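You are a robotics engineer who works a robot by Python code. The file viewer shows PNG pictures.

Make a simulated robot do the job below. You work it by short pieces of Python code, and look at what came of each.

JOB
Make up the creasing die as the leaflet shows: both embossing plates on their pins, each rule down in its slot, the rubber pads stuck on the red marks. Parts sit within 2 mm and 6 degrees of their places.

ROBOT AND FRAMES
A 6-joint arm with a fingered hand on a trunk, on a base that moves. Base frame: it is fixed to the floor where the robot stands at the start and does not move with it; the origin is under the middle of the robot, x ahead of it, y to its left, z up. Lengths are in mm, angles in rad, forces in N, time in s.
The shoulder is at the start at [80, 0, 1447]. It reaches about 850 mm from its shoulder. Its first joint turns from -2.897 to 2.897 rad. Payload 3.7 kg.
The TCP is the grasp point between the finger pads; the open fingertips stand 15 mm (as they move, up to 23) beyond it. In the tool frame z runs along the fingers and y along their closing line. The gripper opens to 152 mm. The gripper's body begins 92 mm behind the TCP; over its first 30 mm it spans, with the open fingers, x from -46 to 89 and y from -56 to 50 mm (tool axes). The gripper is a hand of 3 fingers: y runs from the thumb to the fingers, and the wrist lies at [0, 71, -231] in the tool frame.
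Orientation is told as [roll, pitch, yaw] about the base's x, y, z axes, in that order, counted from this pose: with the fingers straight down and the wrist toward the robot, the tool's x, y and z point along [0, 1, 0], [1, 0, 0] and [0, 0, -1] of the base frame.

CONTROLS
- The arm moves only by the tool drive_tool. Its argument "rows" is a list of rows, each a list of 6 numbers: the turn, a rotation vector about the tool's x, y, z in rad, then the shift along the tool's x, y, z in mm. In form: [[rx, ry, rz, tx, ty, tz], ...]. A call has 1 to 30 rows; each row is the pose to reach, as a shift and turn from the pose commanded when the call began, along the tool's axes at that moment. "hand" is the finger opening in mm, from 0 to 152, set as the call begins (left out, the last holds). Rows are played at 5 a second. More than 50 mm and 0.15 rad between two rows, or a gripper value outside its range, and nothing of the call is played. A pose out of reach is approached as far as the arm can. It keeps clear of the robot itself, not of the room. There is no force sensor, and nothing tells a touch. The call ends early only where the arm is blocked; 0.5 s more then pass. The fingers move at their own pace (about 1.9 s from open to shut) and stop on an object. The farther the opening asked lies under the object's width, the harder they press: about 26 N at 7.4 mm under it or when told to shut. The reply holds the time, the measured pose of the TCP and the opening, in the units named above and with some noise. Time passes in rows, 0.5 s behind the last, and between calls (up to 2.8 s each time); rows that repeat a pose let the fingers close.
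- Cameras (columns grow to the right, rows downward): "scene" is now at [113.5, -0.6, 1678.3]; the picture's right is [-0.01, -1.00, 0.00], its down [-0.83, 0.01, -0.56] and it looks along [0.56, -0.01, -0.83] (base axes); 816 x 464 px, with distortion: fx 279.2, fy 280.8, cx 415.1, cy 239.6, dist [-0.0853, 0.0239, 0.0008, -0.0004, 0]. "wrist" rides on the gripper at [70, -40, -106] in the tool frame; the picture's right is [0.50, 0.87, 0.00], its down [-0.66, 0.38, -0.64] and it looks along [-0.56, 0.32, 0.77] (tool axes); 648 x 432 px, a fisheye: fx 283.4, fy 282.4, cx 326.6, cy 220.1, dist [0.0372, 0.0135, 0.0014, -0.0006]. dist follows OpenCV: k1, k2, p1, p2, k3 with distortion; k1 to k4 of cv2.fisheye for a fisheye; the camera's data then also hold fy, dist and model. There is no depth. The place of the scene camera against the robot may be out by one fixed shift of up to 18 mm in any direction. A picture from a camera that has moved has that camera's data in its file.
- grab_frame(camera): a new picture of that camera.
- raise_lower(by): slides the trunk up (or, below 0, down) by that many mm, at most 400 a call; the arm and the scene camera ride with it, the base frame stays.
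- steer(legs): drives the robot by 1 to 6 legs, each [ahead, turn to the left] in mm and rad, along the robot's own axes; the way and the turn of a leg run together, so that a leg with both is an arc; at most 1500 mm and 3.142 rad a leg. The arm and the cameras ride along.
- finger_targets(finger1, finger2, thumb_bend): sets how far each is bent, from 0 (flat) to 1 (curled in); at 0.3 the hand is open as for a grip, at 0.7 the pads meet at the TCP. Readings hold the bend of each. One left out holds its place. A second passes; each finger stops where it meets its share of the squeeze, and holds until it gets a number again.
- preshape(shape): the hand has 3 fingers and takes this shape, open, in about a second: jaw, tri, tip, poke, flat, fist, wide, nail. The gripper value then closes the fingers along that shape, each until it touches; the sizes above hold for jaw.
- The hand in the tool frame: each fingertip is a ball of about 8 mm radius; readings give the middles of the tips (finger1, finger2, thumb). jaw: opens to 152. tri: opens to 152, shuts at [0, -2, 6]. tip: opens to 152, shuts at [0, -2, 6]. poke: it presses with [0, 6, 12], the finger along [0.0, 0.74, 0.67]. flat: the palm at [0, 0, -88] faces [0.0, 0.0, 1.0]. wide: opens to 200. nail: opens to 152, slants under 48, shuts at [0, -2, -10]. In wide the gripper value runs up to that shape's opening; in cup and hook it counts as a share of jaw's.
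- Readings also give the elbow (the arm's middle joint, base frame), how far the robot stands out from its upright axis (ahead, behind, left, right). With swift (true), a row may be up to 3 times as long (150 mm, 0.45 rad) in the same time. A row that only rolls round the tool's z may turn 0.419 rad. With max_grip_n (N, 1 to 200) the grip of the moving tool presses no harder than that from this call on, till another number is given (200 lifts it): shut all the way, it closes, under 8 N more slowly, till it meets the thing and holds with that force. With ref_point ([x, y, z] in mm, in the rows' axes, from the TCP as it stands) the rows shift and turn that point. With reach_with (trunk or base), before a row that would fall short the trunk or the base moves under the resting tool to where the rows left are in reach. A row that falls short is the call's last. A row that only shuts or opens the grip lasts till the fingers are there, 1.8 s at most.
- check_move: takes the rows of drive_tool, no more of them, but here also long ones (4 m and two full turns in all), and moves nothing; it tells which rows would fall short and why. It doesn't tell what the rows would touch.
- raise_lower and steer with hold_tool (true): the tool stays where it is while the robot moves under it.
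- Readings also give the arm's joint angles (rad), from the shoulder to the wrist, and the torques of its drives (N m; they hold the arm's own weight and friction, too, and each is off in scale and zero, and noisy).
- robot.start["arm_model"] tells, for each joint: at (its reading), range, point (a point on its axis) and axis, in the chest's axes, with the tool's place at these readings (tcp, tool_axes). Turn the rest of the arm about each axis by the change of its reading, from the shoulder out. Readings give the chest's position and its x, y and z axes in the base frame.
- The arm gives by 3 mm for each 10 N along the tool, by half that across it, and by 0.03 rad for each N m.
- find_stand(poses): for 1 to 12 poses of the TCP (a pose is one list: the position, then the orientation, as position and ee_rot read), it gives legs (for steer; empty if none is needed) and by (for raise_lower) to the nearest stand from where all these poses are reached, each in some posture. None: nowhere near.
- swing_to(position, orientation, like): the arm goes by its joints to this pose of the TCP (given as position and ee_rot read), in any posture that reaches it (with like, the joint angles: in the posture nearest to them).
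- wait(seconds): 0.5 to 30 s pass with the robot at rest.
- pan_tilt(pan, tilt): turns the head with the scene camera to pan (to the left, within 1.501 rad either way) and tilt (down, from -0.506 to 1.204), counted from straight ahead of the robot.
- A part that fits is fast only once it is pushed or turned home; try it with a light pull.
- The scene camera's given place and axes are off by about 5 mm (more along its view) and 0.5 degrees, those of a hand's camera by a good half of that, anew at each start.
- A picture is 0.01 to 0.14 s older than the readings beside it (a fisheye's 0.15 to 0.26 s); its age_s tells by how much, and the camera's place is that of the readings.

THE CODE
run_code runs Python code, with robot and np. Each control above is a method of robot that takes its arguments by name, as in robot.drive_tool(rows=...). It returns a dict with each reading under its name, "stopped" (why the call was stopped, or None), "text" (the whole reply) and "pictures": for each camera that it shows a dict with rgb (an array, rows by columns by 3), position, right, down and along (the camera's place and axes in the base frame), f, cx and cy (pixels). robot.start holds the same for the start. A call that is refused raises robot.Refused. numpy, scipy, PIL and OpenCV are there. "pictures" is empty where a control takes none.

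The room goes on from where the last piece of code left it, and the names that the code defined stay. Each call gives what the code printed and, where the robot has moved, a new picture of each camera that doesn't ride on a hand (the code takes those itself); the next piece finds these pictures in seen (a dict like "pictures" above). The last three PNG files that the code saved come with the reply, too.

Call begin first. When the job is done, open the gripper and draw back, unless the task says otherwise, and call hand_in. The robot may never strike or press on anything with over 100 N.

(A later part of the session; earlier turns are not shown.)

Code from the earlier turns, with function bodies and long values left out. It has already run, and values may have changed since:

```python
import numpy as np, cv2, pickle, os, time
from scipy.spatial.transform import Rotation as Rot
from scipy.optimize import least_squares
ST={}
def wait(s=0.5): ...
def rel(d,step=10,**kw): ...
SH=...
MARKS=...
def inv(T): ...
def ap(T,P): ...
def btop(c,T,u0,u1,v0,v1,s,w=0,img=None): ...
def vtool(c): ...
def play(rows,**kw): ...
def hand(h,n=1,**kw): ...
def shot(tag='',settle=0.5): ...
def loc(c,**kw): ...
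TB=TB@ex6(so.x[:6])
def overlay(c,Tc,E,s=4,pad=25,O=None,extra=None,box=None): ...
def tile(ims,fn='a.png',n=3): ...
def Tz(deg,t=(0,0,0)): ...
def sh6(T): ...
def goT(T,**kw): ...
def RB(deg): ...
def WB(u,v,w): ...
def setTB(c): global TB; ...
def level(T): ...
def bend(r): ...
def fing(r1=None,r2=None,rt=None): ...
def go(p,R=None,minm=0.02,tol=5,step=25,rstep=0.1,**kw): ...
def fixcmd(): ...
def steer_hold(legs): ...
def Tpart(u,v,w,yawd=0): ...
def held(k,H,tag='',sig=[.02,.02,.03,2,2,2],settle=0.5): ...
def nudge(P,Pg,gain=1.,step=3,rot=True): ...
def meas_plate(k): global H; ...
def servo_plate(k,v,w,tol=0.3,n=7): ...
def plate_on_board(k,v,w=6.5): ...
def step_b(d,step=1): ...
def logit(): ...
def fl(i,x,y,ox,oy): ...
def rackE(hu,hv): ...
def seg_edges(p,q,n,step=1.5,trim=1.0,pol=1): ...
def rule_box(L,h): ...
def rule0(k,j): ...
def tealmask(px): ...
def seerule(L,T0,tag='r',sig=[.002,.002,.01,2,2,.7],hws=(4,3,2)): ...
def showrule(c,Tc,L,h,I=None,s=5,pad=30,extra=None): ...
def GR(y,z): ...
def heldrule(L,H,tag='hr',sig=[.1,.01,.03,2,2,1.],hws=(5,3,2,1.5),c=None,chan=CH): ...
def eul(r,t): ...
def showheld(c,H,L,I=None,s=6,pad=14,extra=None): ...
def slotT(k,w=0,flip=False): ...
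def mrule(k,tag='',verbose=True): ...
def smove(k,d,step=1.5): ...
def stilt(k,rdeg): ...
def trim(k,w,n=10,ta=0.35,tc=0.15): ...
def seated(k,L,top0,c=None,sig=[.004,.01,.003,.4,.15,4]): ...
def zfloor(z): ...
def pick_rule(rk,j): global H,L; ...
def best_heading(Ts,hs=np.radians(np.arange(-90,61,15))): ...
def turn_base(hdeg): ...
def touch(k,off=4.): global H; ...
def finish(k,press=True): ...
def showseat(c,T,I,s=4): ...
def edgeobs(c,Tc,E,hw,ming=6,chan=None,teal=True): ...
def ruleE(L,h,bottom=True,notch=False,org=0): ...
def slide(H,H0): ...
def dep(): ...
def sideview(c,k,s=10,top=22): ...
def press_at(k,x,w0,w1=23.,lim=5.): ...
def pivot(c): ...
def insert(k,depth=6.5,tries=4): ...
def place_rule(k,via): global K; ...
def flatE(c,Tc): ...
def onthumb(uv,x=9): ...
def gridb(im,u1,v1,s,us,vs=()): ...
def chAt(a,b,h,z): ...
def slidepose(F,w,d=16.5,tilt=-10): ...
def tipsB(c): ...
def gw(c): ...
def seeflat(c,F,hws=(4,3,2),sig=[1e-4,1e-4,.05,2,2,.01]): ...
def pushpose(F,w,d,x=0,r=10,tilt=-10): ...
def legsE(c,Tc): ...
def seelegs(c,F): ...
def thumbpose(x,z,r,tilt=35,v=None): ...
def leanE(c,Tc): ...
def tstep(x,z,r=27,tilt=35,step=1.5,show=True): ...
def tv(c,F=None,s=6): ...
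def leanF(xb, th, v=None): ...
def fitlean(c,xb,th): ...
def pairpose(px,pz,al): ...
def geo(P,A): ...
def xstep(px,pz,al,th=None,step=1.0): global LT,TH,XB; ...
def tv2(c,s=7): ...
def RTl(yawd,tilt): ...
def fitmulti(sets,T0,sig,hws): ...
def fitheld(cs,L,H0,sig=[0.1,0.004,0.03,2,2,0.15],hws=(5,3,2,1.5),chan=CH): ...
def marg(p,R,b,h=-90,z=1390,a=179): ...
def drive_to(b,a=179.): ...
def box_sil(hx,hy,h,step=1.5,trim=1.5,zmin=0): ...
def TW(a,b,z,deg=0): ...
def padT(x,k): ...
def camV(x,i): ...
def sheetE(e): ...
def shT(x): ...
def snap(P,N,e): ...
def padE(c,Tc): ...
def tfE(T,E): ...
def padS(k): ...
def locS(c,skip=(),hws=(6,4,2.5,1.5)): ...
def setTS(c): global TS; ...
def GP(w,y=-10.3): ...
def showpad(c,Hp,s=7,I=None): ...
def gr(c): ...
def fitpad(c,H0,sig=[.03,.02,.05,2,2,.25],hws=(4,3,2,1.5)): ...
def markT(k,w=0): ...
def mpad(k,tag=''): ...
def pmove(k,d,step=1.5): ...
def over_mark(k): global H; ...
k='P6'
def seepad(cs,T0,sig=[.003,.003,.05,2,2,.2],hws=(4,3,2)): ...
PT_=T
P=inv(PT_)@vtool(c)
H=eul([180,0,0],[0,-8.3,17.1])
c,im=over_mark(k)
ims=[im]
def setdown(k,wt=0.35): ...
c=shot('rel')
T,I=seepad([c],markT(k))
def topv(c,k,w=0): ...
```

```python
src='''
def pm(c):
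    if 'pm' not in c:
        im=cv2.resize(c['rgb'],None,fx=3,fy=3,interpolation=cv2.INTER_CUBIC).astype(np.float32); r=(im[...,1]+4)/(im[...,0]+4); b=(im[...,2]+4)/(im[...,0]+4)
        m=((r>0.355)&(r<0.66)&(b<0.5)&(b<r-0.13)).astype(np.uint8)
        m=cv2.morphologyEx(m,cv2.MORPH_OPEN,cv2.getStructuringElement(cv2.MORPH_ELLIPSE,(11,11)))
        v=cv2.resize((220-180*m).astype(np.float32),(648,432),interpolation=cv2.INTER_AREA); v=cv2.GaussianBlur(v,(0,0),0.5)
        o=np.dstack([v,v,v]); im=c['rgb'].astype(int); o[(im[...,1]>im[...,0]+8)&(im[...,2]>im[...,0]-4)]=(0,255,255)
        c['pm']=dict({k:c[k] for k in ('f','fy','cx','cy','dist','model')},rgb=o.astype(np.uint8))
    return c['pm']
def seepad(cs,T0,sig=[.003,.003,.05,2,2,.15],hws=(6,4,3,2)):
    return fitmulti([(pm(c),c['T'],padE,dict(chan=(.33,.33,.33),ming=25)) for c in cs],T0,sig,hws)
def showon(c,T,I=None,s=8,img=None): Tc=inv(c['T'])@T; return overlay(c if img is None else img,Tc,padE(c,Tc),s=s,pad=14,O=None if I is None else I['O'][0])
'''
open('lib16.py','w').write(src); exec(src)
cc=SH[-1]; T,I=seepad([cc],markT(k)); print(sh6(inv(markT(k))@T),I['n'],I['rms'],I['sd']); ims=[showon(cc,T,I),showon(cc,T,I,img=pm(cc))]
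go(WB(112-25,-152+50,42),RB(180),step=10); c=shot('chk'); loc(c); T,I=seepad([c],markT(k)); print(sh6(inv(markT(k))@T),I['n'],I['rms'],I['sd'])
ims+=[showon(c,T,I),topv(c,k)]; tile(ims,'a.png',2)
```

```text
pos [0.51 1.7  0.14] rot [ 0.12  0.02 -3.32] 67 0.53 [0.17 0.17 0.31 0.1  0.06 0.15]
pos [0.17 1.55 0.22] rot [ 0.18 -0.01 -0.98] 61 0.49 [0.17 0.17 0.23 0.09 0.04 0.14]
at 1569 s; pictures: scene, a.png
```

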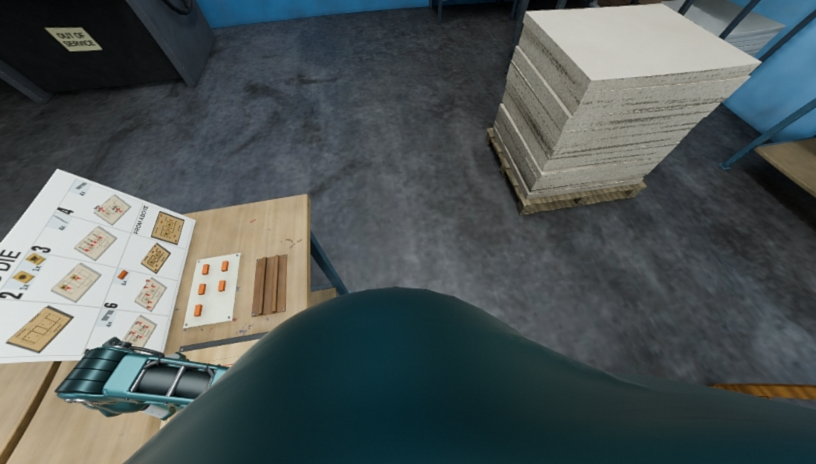

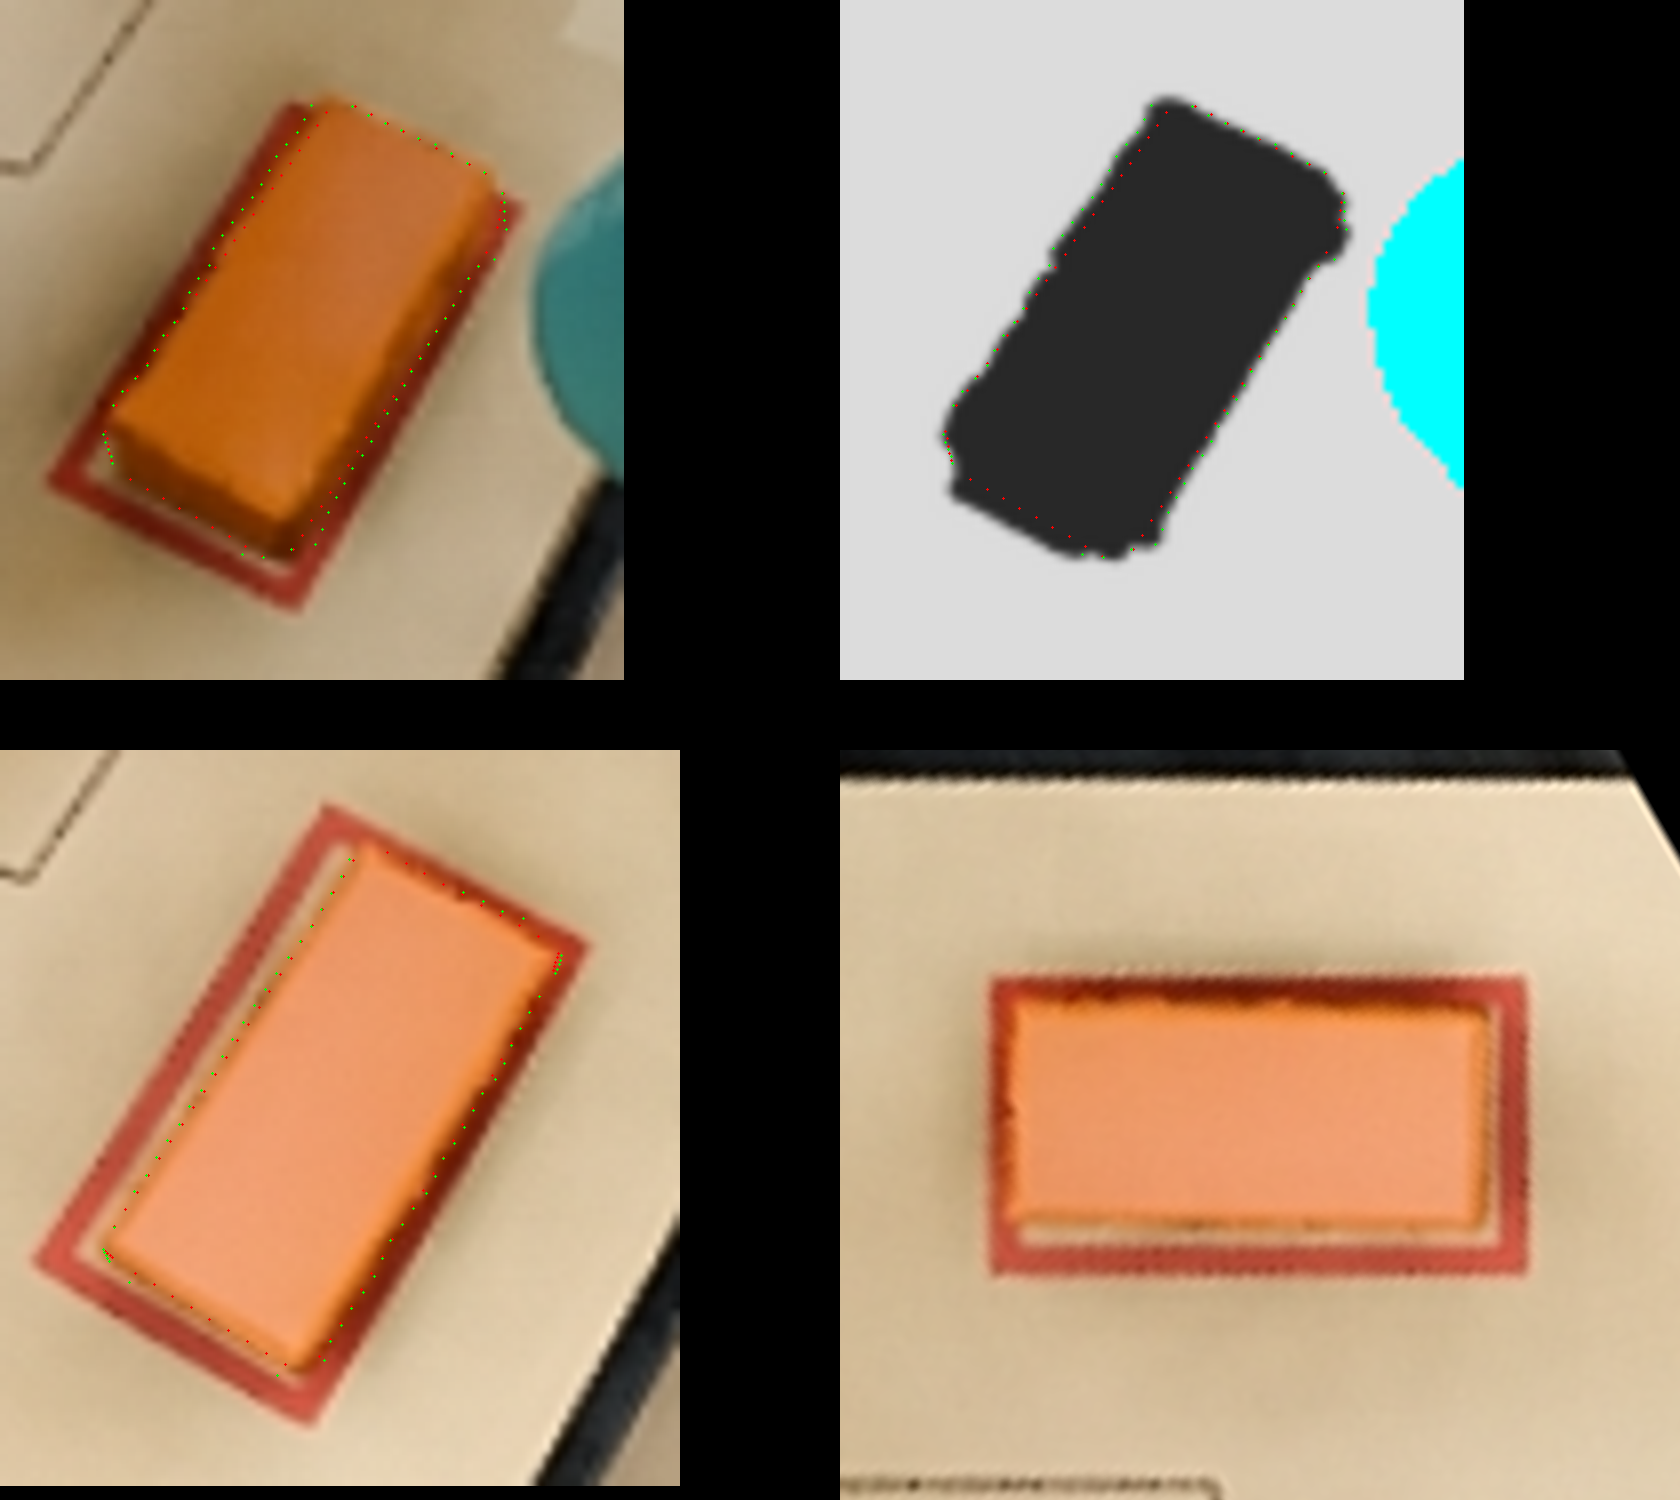

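```python
src='''
def flatH(H):
    e=Rot.from_matrix(H[:3,:3]).as_euler('xyz',degrees=True); return eul([180,0,e[2]],H[:3,3])
def over_mark(k,off=(0,0)):
    global H
    goT(TB@markT(k,24)@inv(H),step=12); c=shot('over'); loc(c); setTB(c)
    H1,I=fitpad(c,H,sig=[.01,.01,.05,2,2,.2]); print('in hand',sh6(H1),I['n'],I['rms'],I['out'],c['st']['fingertips'])
    assert I['n']>18 and I['rms']<0.45 and np.linalg.norm(H1[:3,3]-H[:3,3])<2.5
    H=flatH(H1); im=showpad(c,H,I=I)
    goT(TB@markT(k,12)@inv(H),step=5); c,P,E,a,d=mpad(k,'hover'); setTB(c)
    goT(TB@markT(k,2.5)@Tz(0,(off[0],off[1],0))@inv(H),step=3)
    return c,im
def setdown(k,off=(0,0),wt=0.45,n=16):
    c,P,E,a,d=mpad(k,'start'); ds=[d]
    for i in range(n):
        ex,ey=E[0,3]-off[0],E[1,3]-off[1]; err=max(abs(ex),abs(ey)); w=E[2,3]; ov=d-np.median(ds)
        down=w<wt or (ov>1.3 and w<1.2)
        if down and err<(0.55 if i<9 else 0.8): return c,E,True
        if w>1.0: ds.append(d)
        if down: dz=0.5+max(ov-0.5,0)
        elif err>0.55 and w<1.6: dz=0
        else: dz=-min(1.2,max(0.5,0.8*w))
        g=0.6 if err>0.3 else 0
        pmove(k,[-g*ex,-g*ey,dz],step=1.2); c,P,E,a,d=mpad(k,'down')
    return c,E,False
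def look_pad(k,T0=None):
    u,v,o=MARKS[k]; R=RB(180 if o else -90)
    go(WB(u,v,44)+R@np.array([-55,27,0]),R,step=12); c=shot('chk'); loc(c); T,I=seepad([c],markT(k) if T0 is None else T0)
    print(k,'sits at',sh6(inv(markT(k))@T),I['n'],I['rms'],c['fit']); return c,T,I
def regrip(T,w=17.0):
    global H
    goT(TB@T@GP(34,-9.5),step=10); fing(12.5,12.5,28); c=shot('re'); loc(c); setTB(c)
    goT(TB@T@GP(w,-9.5),step=3); c=shot('re'); loc(c); P=inv(T)@vtool(c); print(sh6(P))
    fing(8.5,8.5,12); wait(0.8); c=shot('re'); loc(c); P=inv(T)@vtool(c); print(sh6(P),ST['fingertips'])
    H=flatH(inv(P)); H[1,3]=-8.3; rel([0,0,5],step=1.5)
'''
open('lib17.py','w').write(src); exec(src)
regrip(level(T)); c,im=over_mark(k); c,E,ok=setdown(k); ims=[im,showpad(c,H)]; print(ok)
fing(12.5,12.5,27); c=shot('rel'); loc(c); print(ST['fingertips'],sh6(vtool(c))); ims.append(showpad(c,inv(vtool(c))@markT(k)))
rel([0,0,20],step=3); c,T,I=look_pad(k); ims.append(topv(c,k)); tile(ims,'a.png',2)
```

```text
pos [-0.26 -9.93 17.26] rot [-179.85    0.     -0.11]
pos [-0.24 -9.9  17.51] rot [-179.82   -0.02   -0.13] [[8.1, 5.3, 6.2], [-9.2, 5.2, 5.7], [-0.1, -20.4, 7.8]]
in hand pos [ 0.64 -8.24 17.4 ] rot [-179.9    -0.66   -0.81] 28 0.22 0.0 [[8.1, 5.3, 6.2], [-9.2, 5.2, 5.7], [-0.1, -20.4, 7.8]]
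649 hover along 0.67 across 0.23 w 12.82 (cmd 12.00) [0.2 0.  0.4] (53, 0.06) [14.57  5.58]
650 start along -0.56 across -0.55 w 1.10 (cmd 2.50) [ 0.1 -0.   0. ] (54, 0.07) [14.75  5.57]
651 down along -0.55 across -0.44 w 1.22 (cmd 2.50) [ 0.1 -0.   0. ] (51, 0.06) [14.64  5.43]
652 down along 0.72 across 0.59 w 1.11 (cmd 1.52) [0.1 0.  0. ] (51, 0.04) [14.28  5.56]
653 down along 0.62 across 0.44 w 0.96 (cmd 1.52) [0.1 0.  0. ] (50, 0.05) [14.75  5.58]
654 down along -0.64 across -0.31 w 0.73 (cmd 1.52) [0.1 0.  0. ] (53, 0.05) [14.95  5.53]
655 down along -0.55 across -0.20 w 0.79 (cmd 1.52) [0.1 0.  0. ] (51, 0.07) [14.63  5.5 ]
656 down along 0.49 across -0.27 w 0.01 (cmd 0.89) [0.1 0.  0. ] (51, 0.06) [14.19  5.29]
True
[[12.9, 6.8, 6.7], [-11.9, 6.6, 5.7], [0.5, -26.6, 7.5]] pos [ 103.48 -151.74   17.03] rot [-179.9     0.05  -90.8 ]
P6 sits at pos [-0.35  1.2   0.08] rot [ 0.21  0.01 -0.17] 60 0.5 (161, 0.08, 0.0)
at 1593 s; pictures: scene, a.png
```

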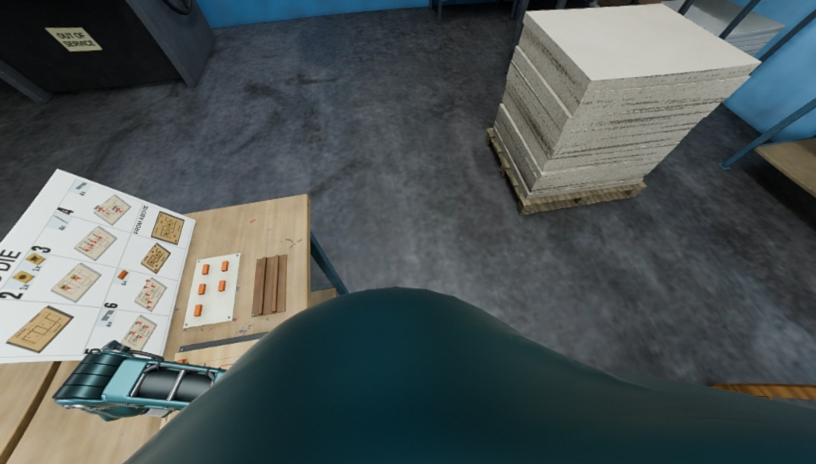

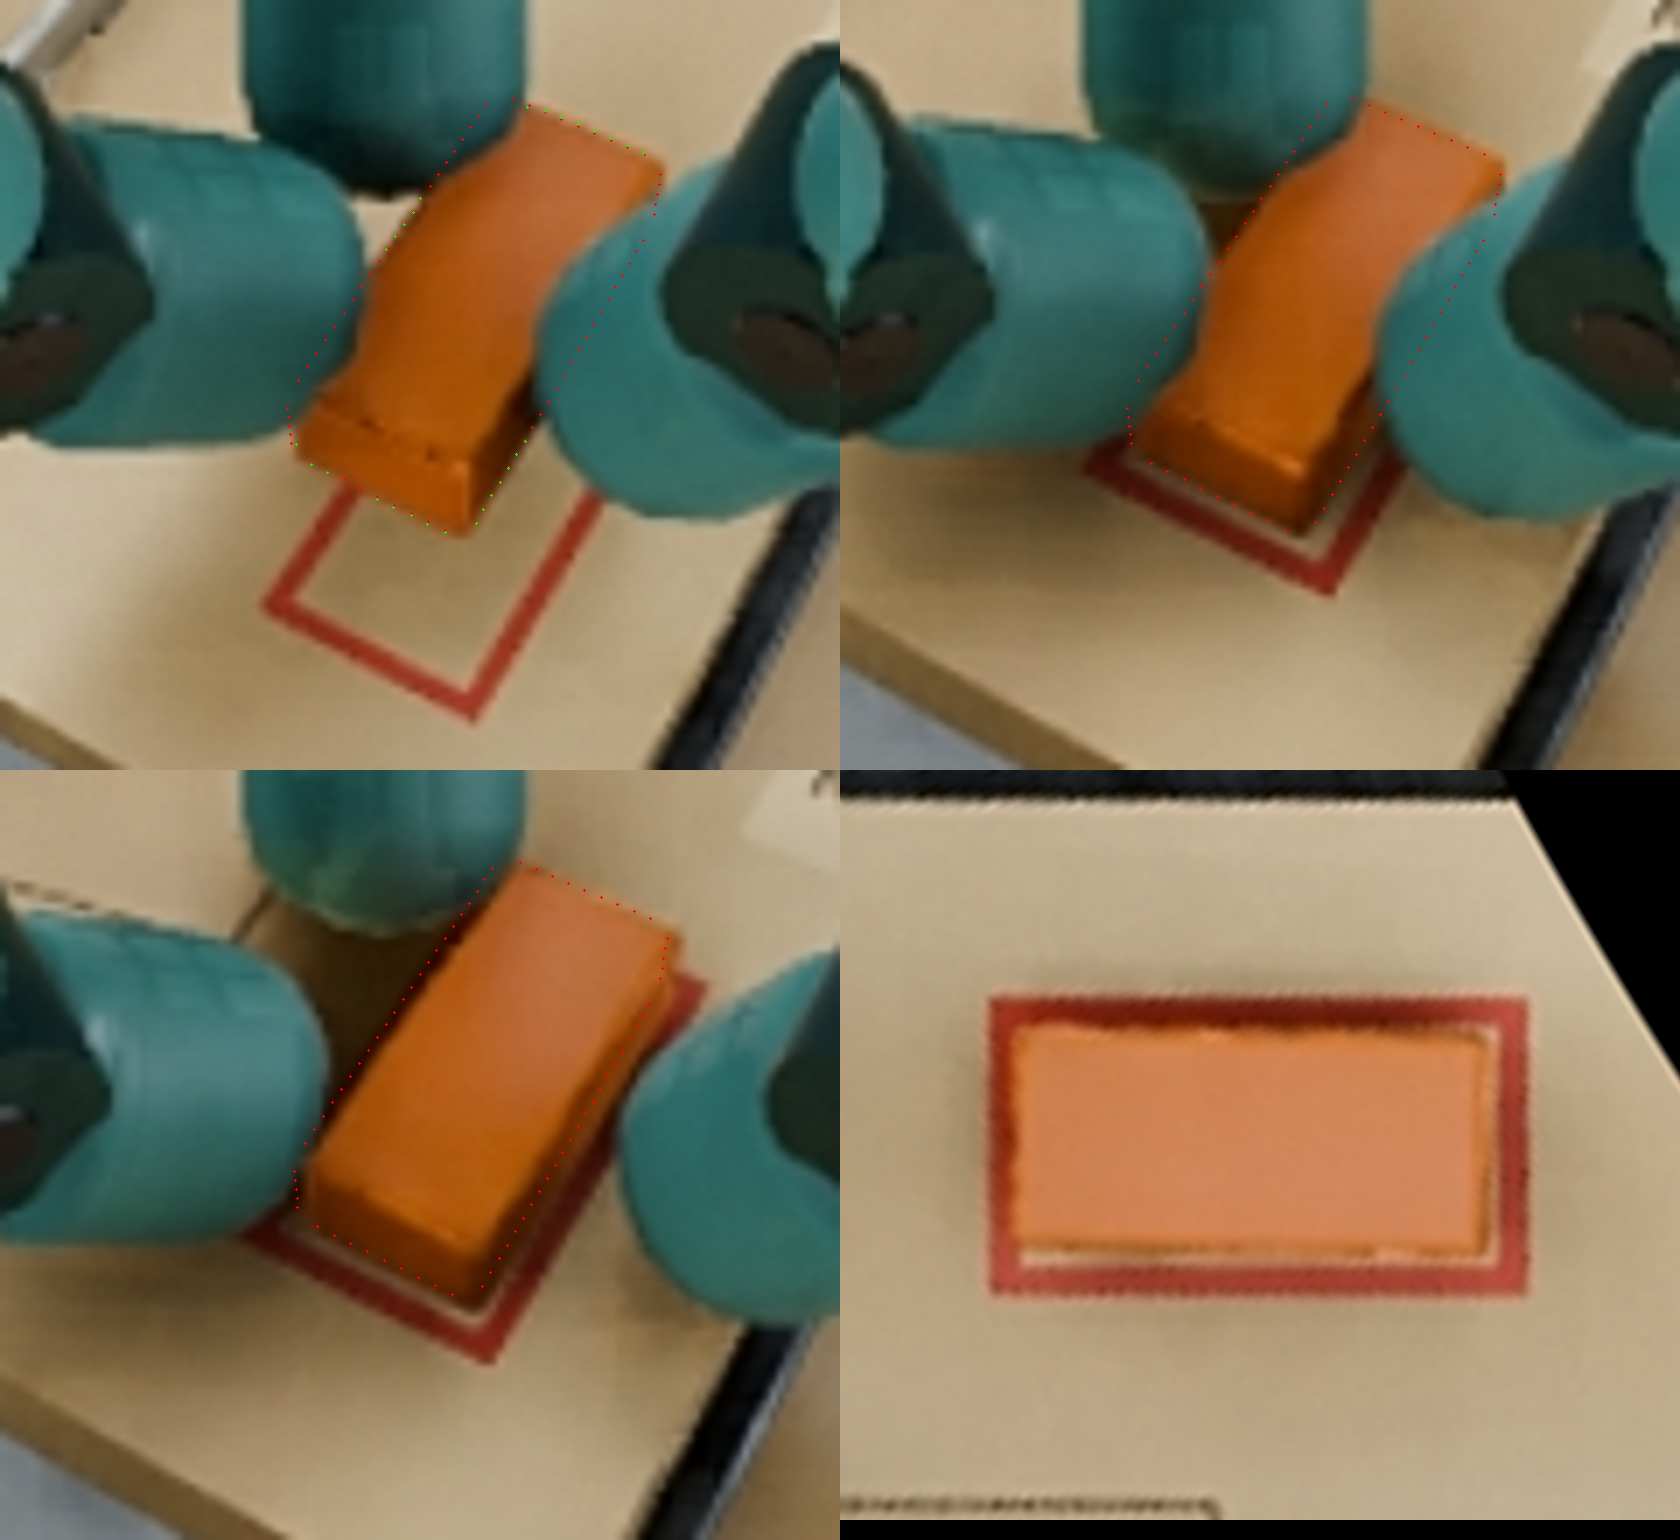

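```python
OFF=(0.5,-1.3)
def put(k):
    c,im=over_mark(k,OFF); c,E,ok=setdown(k,OFF); ims=[im]; print(ok)
    fing(12.5,12.5,26); c=shot('rel'); loc(c); print(ST['fingertips']); ims.append(showpad(c,inv(vtool(c))@markT(k)))
    rel([0,0,20],step=3); c,T,I=look_pad(k); ims.append(topv(c,k)); return ims,T
regrip(level(T)); ims,T=put(k); tile(ims,'a.png',2)
```

```text
pos [ 0.1  -8.84 16.44] rot [-179.83    0.     -0.1 ]
pos [ 0.03 -8.66 16.83] rot [-179.83   -0.03   -0.09] [[8.0, 5.4, 7.2], [-8.8, 5.0, 5.3], [0.2, -21.1, 8.4]]
in hand pos [ 0.79 -8.83 16.54] rot [-179.74   -1.24   -2.06] 30 0.36 0.0 [[8.0, 5.4, 7.2], [-9.4, 5.5, 7.1], [0.2, -21.1, 8.4]]
663 hover along 0.48 across -0.51 w 12.29 (cmd 12.00) [ 0.2 -0.   0.2] (57, 0.04) [14.57  5.65]
664 start along 0.27 across -0.75 w 2.43 (cmd 2.50) [ 0.2 -0.1 -0.2] (56, 0.07) [14.41  5.66]
665 down along 0.26 across -0.66 w 1.37 (cmd 1.30) [ 0.2 -0.1 -0.2] (55, 0.05) [14.39  5.47]
666 down along 1.16 across -1.64 w 1.49 (cmd 1.30) [ 0.2 -0.1 -0.2] (53, 0.06) [14.33  5.32]
667 down along 1.08 across -1.63 w 1.43 (cmd 1.30) [ 0.2 -0.1 -0.2] (53, 0.06) [14.34  5.34]
668 down along 0.16 across -1.35 w 1.30 (cmd 1.30) [ 0.2 -0.1 -0.2] (55, 0.05) [14.43  5.45]
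669 down along 0.56 across -1.17 w 0.41 (cmd 0.26) [ 0.2 -0.1 -0.2] (53, 0.07) [13.42  4.76]
True
[[10.9, 7.1, 5.6], [-12.3, 7.0, 6.2], [-0.2, -28.0, 5.8]]
P6 sits at pos [-0.11 -1.5   0.16] rot [ 0.2   0.02 -0.23] 60 0.76 (165, 0.06, 0.0)
at 1617 s; pictures: scene, a.png
```

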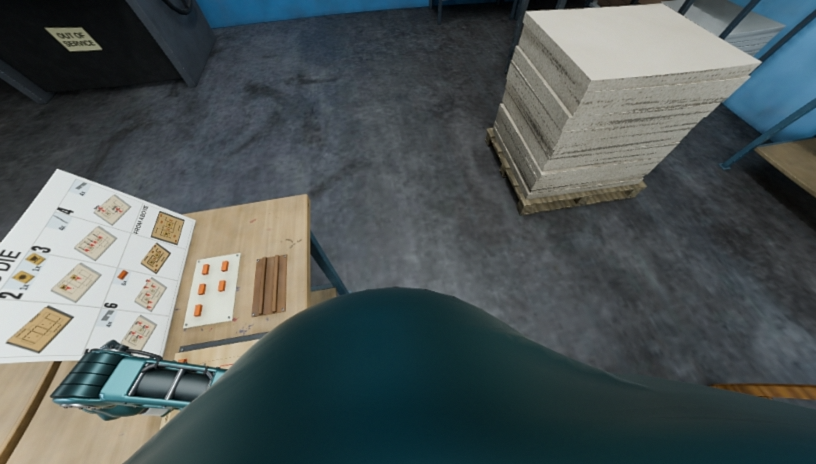

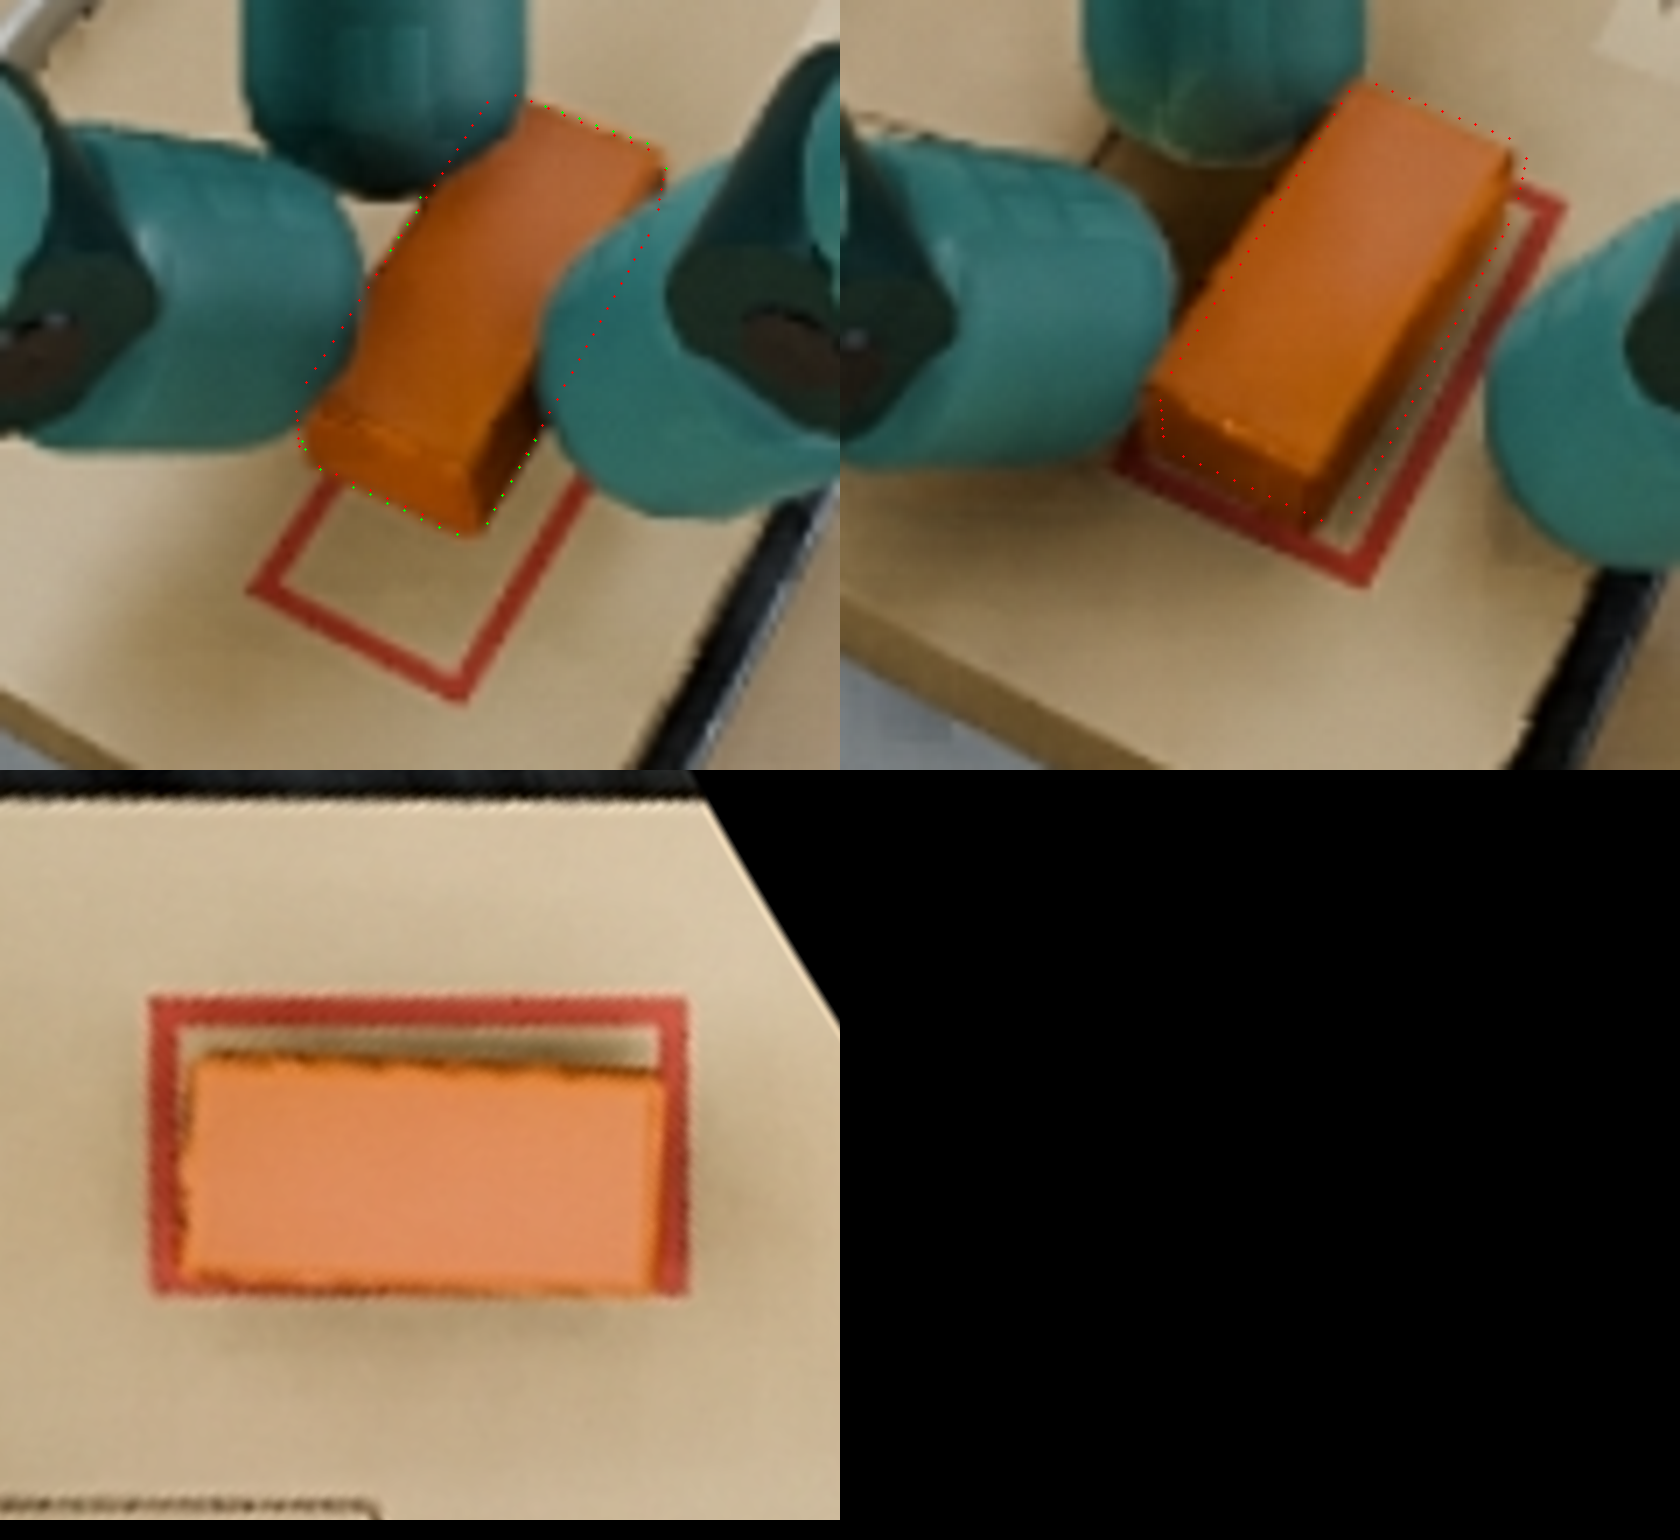

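```python
src='''
def nadir(c,k,s=8,z=9.7):
    """pose of the pad on mark k from its top face"""
    u,v,o=MARKS[k]; m=24; im=btop(c,c['T'],u-m,u+m,v-m,v+m,s,z).astype(np.float32); n=im.shape[0]
    col=np.median(im[n//2-3*s:n//2+3*s,n//2-3*s:n//2+3*s].reshape(-1,3),0)
    lg=np.log(im+12); lc=np.log(col+12); d=lg-lc
    ch=d[...,1]-d[...,0]
    M=((np.abs(ch)<0.2)&(d[...,0]>-0.2)&(d[...,2]-d[...,0]<0.27)).astype(np.uint8)
    M=cv2.morphologyEx(M,cv2.MORPH_OPEN,np.ones((2*s+1,2*s+1),np.uint8))
    N,lab=cv2.connectedComponents(M); M=(lab==lab[n//2,n//2]).astype(np.uint8)
    ct=max(cv2.findContours(M,cv2.RETR_EXTERNAL,cv2.CHAIN_APPROX_NONE)[0],key=len)[:,0].astype(float)
    P=np.c_[u+m-(ct[:,1]+.5)/s,v+m-(ct[:,0]+.5)/s,np.zeros(len(ct))]; P=ap(inv(markT(k)),P)[:,:2]
    def f(x):
        cs,sn=np.cos(x[2]),np.sin(x[2]); Q=(P-x[:2])@np.array([[cs,-sn],[sn,cs]])
        return np.maximum(np.abs(Q[:,0])-x[3],np.abs(Q[:,1])-x[4])
    so=least_squares(f,[P[:,0].mean(),P[:,1].mean(),0,14.5,6.5],loss='soft_l1',f_scale=0.2); x=so.x
    return markT(k)@Tz(np.degrees(x[2]),(x[0],x[1],0)),'along %.2f across %.2f yaw %.1f size %.1f x %.1f rms %.2f'%(x[0],x[1],np.degrees(x[2]),2*x[3],2*x[4],np.std(so.fun))
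def look_pad(k):
    u,v,o=MARKS[k]; R=RB(180 if o else -90)
    go(WB(u,v,44)+R@np.array([-57,30,0]),R,step=12); c=shot('chk'); loc(c); T,s=nadir(c,k)
    print(k,'sits at',s,c['fit']); return c,T
'''
open('lib18.py','w').write(src); exec(src)
for cc in [x for x in SH[-40:] if x['tag']=='chk']: print(cc['i'],nadir(cc,k)[1])
T,_=nadir(SH[-1],k)
play([[0]*6],max_grip_n=8); regrip(T,18.6)
c,im=over_mark(k); c,P,E,a,d=mpad(k); tile([im,showpad(c,H)],'a.png',2)
```

```text
644 along 0.73 across 0.85 yaw -1.1 size 29.6 x 14.4 rms 0.35
658 along 0.57 across 0.55 yaw -1.3 size 29.7 x 14.3 rms 0.29
671 along 0.97 across -1.21 yaw -3.1 size 29.2 x 13.6 rms 0.17
pos [-0.41 -9.68 19.62] rot [-179.75   -0.01    0.02]
pos [-0.49 -9.29 21.21] rot [-179.72   -0.08    0.05] [[8.7, 4.6, 7.0], [-9.3, 5.3, 7.5], [-1.0, -17.7, 7.9]]
in hand pos [ 0.13 -6.56 21.22] rot [-179.75   -0.16   -2.94] 27 0.29 0.11 [[10.0, 6.1, 7.1], [-9.3, 5.3, 7.5], [-0.5, -16.7, 6.4]]
676 hover along 0.07 across 0.93 w 12.42 (cmd 12.00) [ 0.1 -0.  -0. ] (55, 0.07) [14.49  5.55]
677  along -0.11 across 0.37 w 2.51 (cmd 2.50) [ 0.1 -0.  -0. ] (57, 0.05) [14.57  5.55]
at 1630 s; pictures: scene, a.png
```

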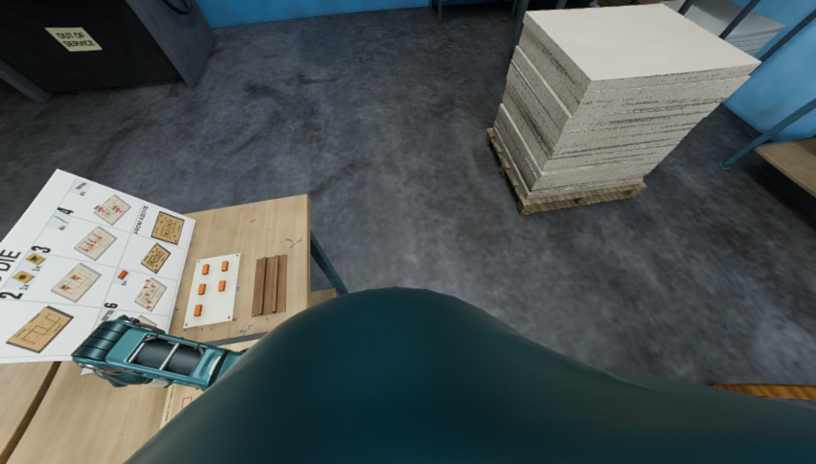

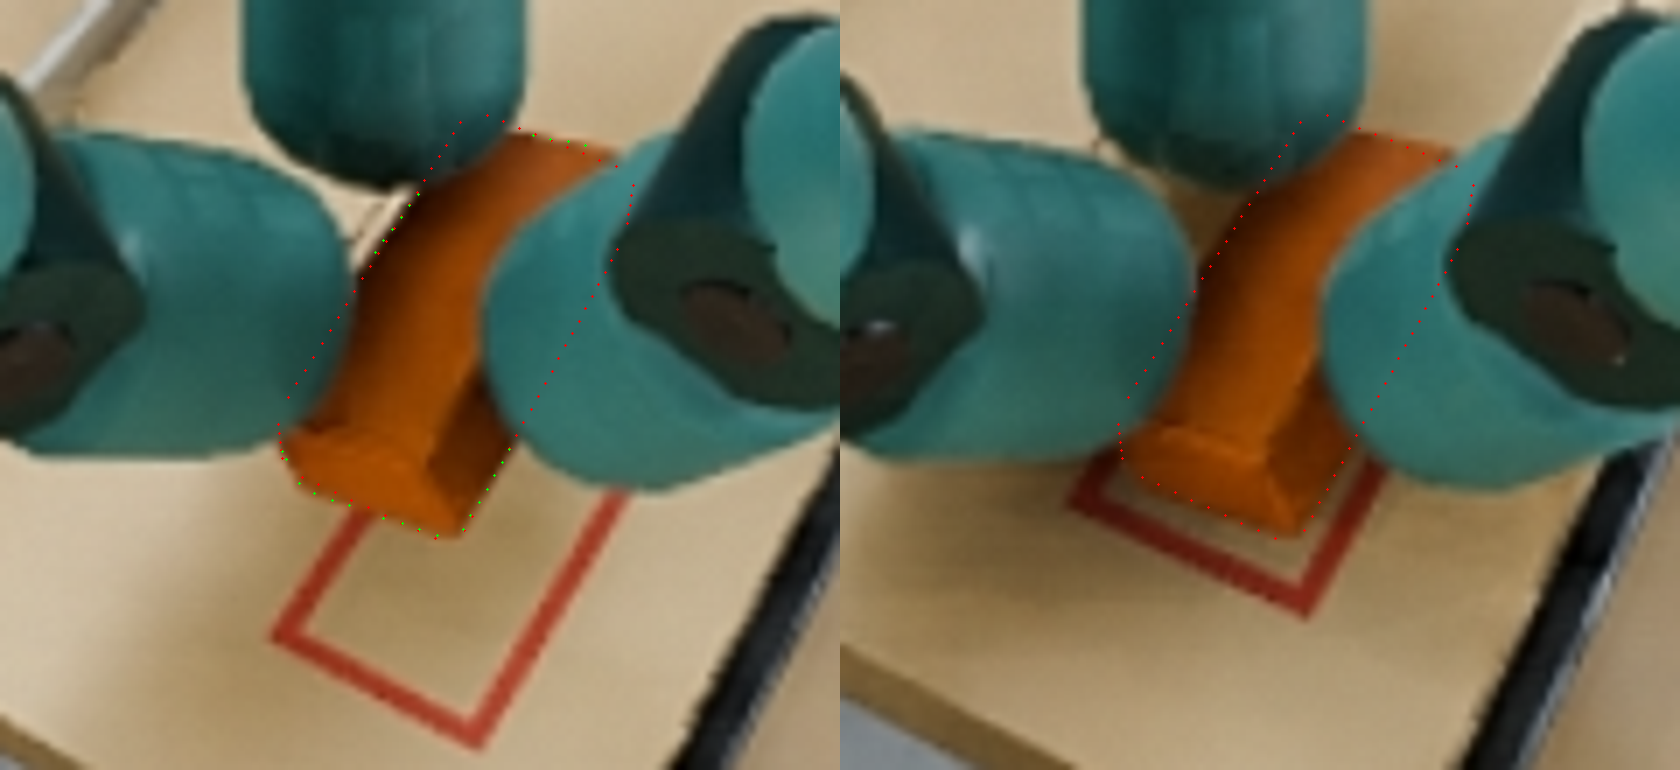

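```python
H1,I=fitpad(SH[-2],H,sig=[.3,.02,.03,2,2,2]); print(sh6(H1),I['n'],I['rms'])
c,P,E,a,d0=mpad(k)
for i in range(6):
    pmove(k,[0,0,-1.0]); c,P,E,a,d=mpad(k,'down')
    if d-d0>1.3 or E[2,3]<-1: break
ims=[showpad(c,H)]
fing(12.5,12.5,26); c=shot('rel'); loc(c); ims.append(showpad(c,inv(vtool(c))@markT(k)))
rel([0,0,20],step=3); c,T=look_pad(k); ims.append(topv(c,k,9.7)); tile(ims,'a.png',2)
```

```text
pos [ 1.4  -8.63 18.87] rot [-161.53   -0.53   -0.88] 28 0.08
678  along -0.02 across 0.30 w 2.54 (cmd 2.50) [ 0.1 -0.  -0. ] (57, 0.05) [14.86  5.51]
679 down along -0.06 across 0.44 w 1.69 (cmd 1.50) [ 0.1  0.  -0. ] (56, 0.06) [14.4   5.33]
680 down along -0.10 across 0.51 w 1.55 (cmd 0.50) [ 0.2  0.  -0. ] (57, 0.05) [13.52  4.8 ]
681 down along -0.16 across 0.45 w 1.48 (cmd -0.50) [ 0.2  0.  -0. ] (56, 0.05) [13.41  4.72]
P6 sits at along 0.40 across 2.32 yaw -3.0 size 29.9 x 13.8 rms 0.25 (159, 0.08, 0.0)
at 1639 s; pictures: scene, a.png
```

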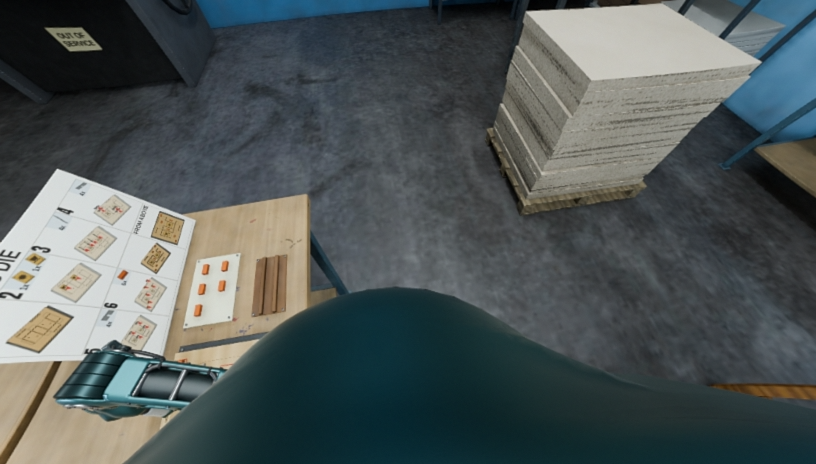

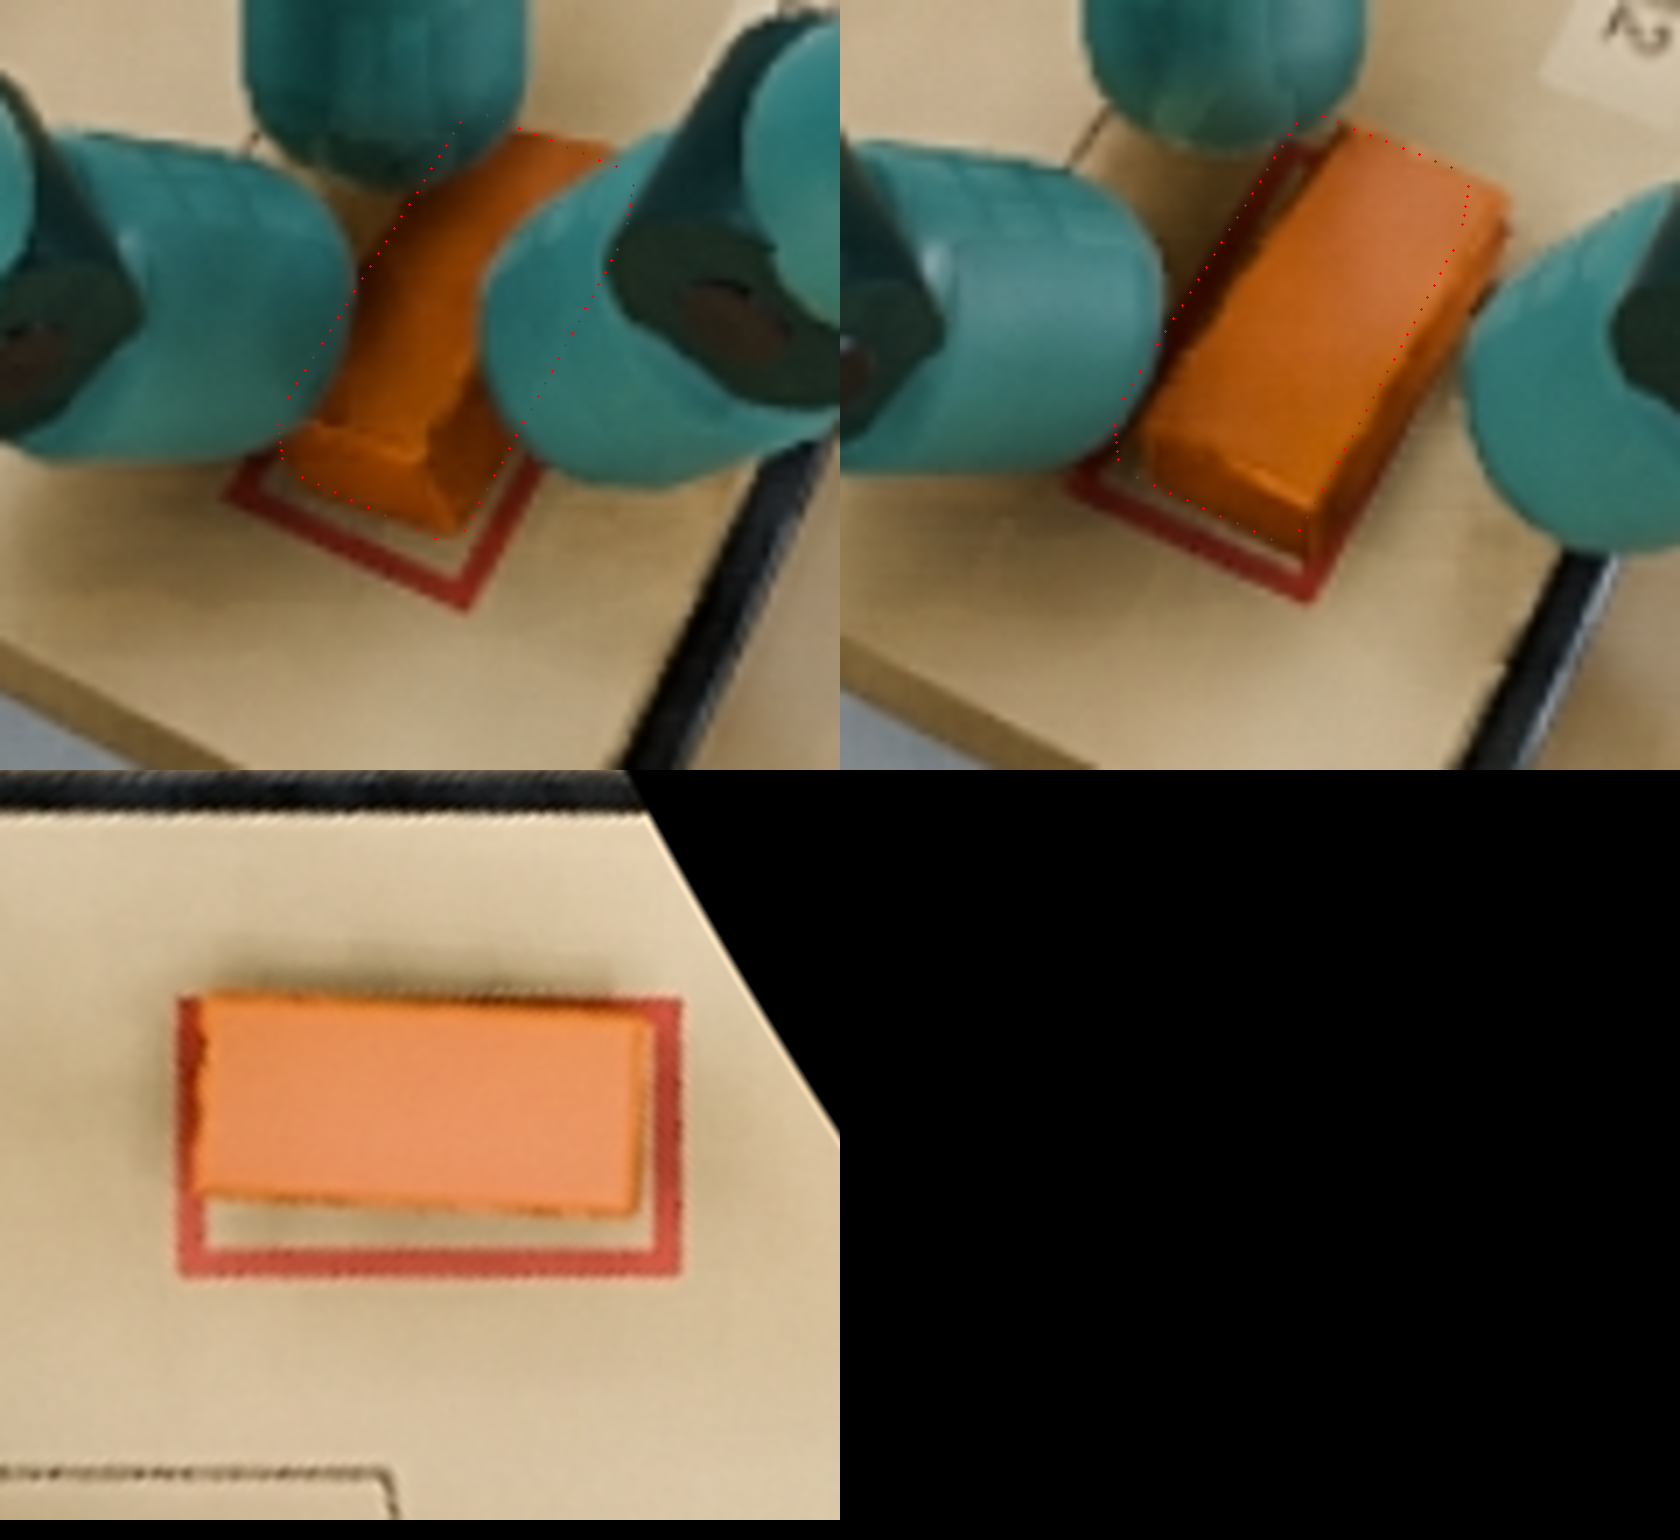

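```python
src='''
OFF=(-0.3,-0.6)
def flatH(H): return eul([180,0,0.7],H[:3,3])
def over_mark(k,off=(0,0)):
    global H
    goT(TB@markT(k,24)@inv(H),step=12); c=shot('over'); loc(c); setTB(c)
    H2,I2=fitpad(c,H,sig=[.2,.01,.03,2,2,.5]); print('free fit',sh6(H2),I2['n'],I2['rms'])
    H1,I=fitpad(c,H,sig=[.01,.01,.008,2,2,.2]); print('in hand',sh6(H1),I['n'],I['rms'],I['out'],c['st']['fingertips'])
    assert I['n']>18 and I['rms']<0.5 and np.linalg.norm(H1[:3,3]-H[:3,3])<2.5
    H=flatH(H1); im=showpad(c,H,I=I)
    goT(TB@markT(k,12)@inv(H),step=5); c,P,E,a,d=mpad(k,'hover'); setTB(c)
    goT(TB@markT(k,2.5)@Tz(0,(off[0],off[1],0))@inv(H),step=3)
    return c,im
def close_on(meas,w=17.0):
    """meas(c) -> tool in the pad's frame"""
    global H
    for i in range(5):
        c=shot('re'); P=meas(c); e=P[:3,3]-[0,-9.5,w]
        if abs(e[2])<0.55 and abs(e[0])<1.1 and abs(e[1])<1.1: break
        rel(-(c['cmd']@inv(P))[:3,:3]@(e*[.6,.6,.75]),step=1.5)
    print('before',sh6(P)); fing(8.5,8.5,12); wait(0.8); c=shot('re'); P=meas(c); print('closed',sh6(P),ST['fingertips'])
    H=flatH(inv(P)); H[1,3]=-8.3; rel([0,0,5],step=1.5)
def regrip(T,w=17.0):
    goT(TB@T@GP(34,-9.5),step=10,max_grip_n=5); fing(12.5,12.5,28); c=shot('re'); loc(c); setTB(c)
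    goT(TB@T@GP(w+0.3,-9.5),step=3)
    def meas(c): loc(c); return inv(T)@vtool(c)
    close_on(meas,w)
def put(k,rel_=(12.5,12.5,26)):
    c,im=over_mark(k,OFF); c,E,ok=setdown(k,OFF); ims=[im]; print(ok)
    fing(*rel_); c=shot('rel'); loc(c); print(ST['fingertips']); ims.append(showpad(c,inv(vtool(c))@markT(k)))
    rel([0,0,20],step=3); c,T=look_pad(k); ims.append(topv(c,k)); return ims,T
'''
open('lib19.py','w').write(src); exec(src)
regrip(T); ims,T=put(k); tile(ims,'a.png',2)
```

```text
before pos [ 0.08 -9.45 17.2 ] rot [-179.67    0.08   -0.09]
closed pos [ 0.09 -9.37 17.33] rot [-179.73    0.04   -0.06] [[8.7, 5.7, 7.8], [-9.2, 4.9, 6.1], [0.3, -21.1, 8.5]]
free fit pos [ 0.23 -8.86 15.73] rot [-178.8    -1.16   -0.45] 28 0.25
in hand pos [-0.4  -8.53 16.94] rot [-179.5    -1.53   -0.05] 27 0.41 0.0 [[8.7, 5.7, 7.8], [-9.2, 4.9, 6.1], [0.3, -21.1, 8.5]]
689 hover along 0.19 across 0.52 w 11.83 (cmd 12.00) [ 0.1 -0.  -0. ] (55, 0.08) [15.05  5.47]
690 start along -0.05 across -0.25 w 2.58 (cmd 2.50) [ 0.1  0.  -0. ] (51, 0.05) [14.82  5.59]
691 down along -0.71 across -0.87 w 1.18 (cmd 1.30) [ 0.1  0.  -0. ] (56, 0.07) [14.97  5.49]
692 down along -0.71 across -0.78 w 1.30 (cmd 0.36) [ 0.1  0.  -0. ] (54, 0.05) [14.65  5.49]
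693 down along -0.69 across -0.75 w 0.14 (cmd -0.69) [ 0.1  0.1 -0. ] (52, 0.07) [14.65  5.55]
True
[[11.9, 7.3, 5.9], [-11.5, 7.3, 6.2], [0.0, -28.1, 5.8]]
P6 sits at along -0.52 across 0.36 yaw 0.3 size 29.3 x 14.3 rms 0.17 (165, 0.06, 0.0)
at 1662 s; pictures: scene, a.png
```

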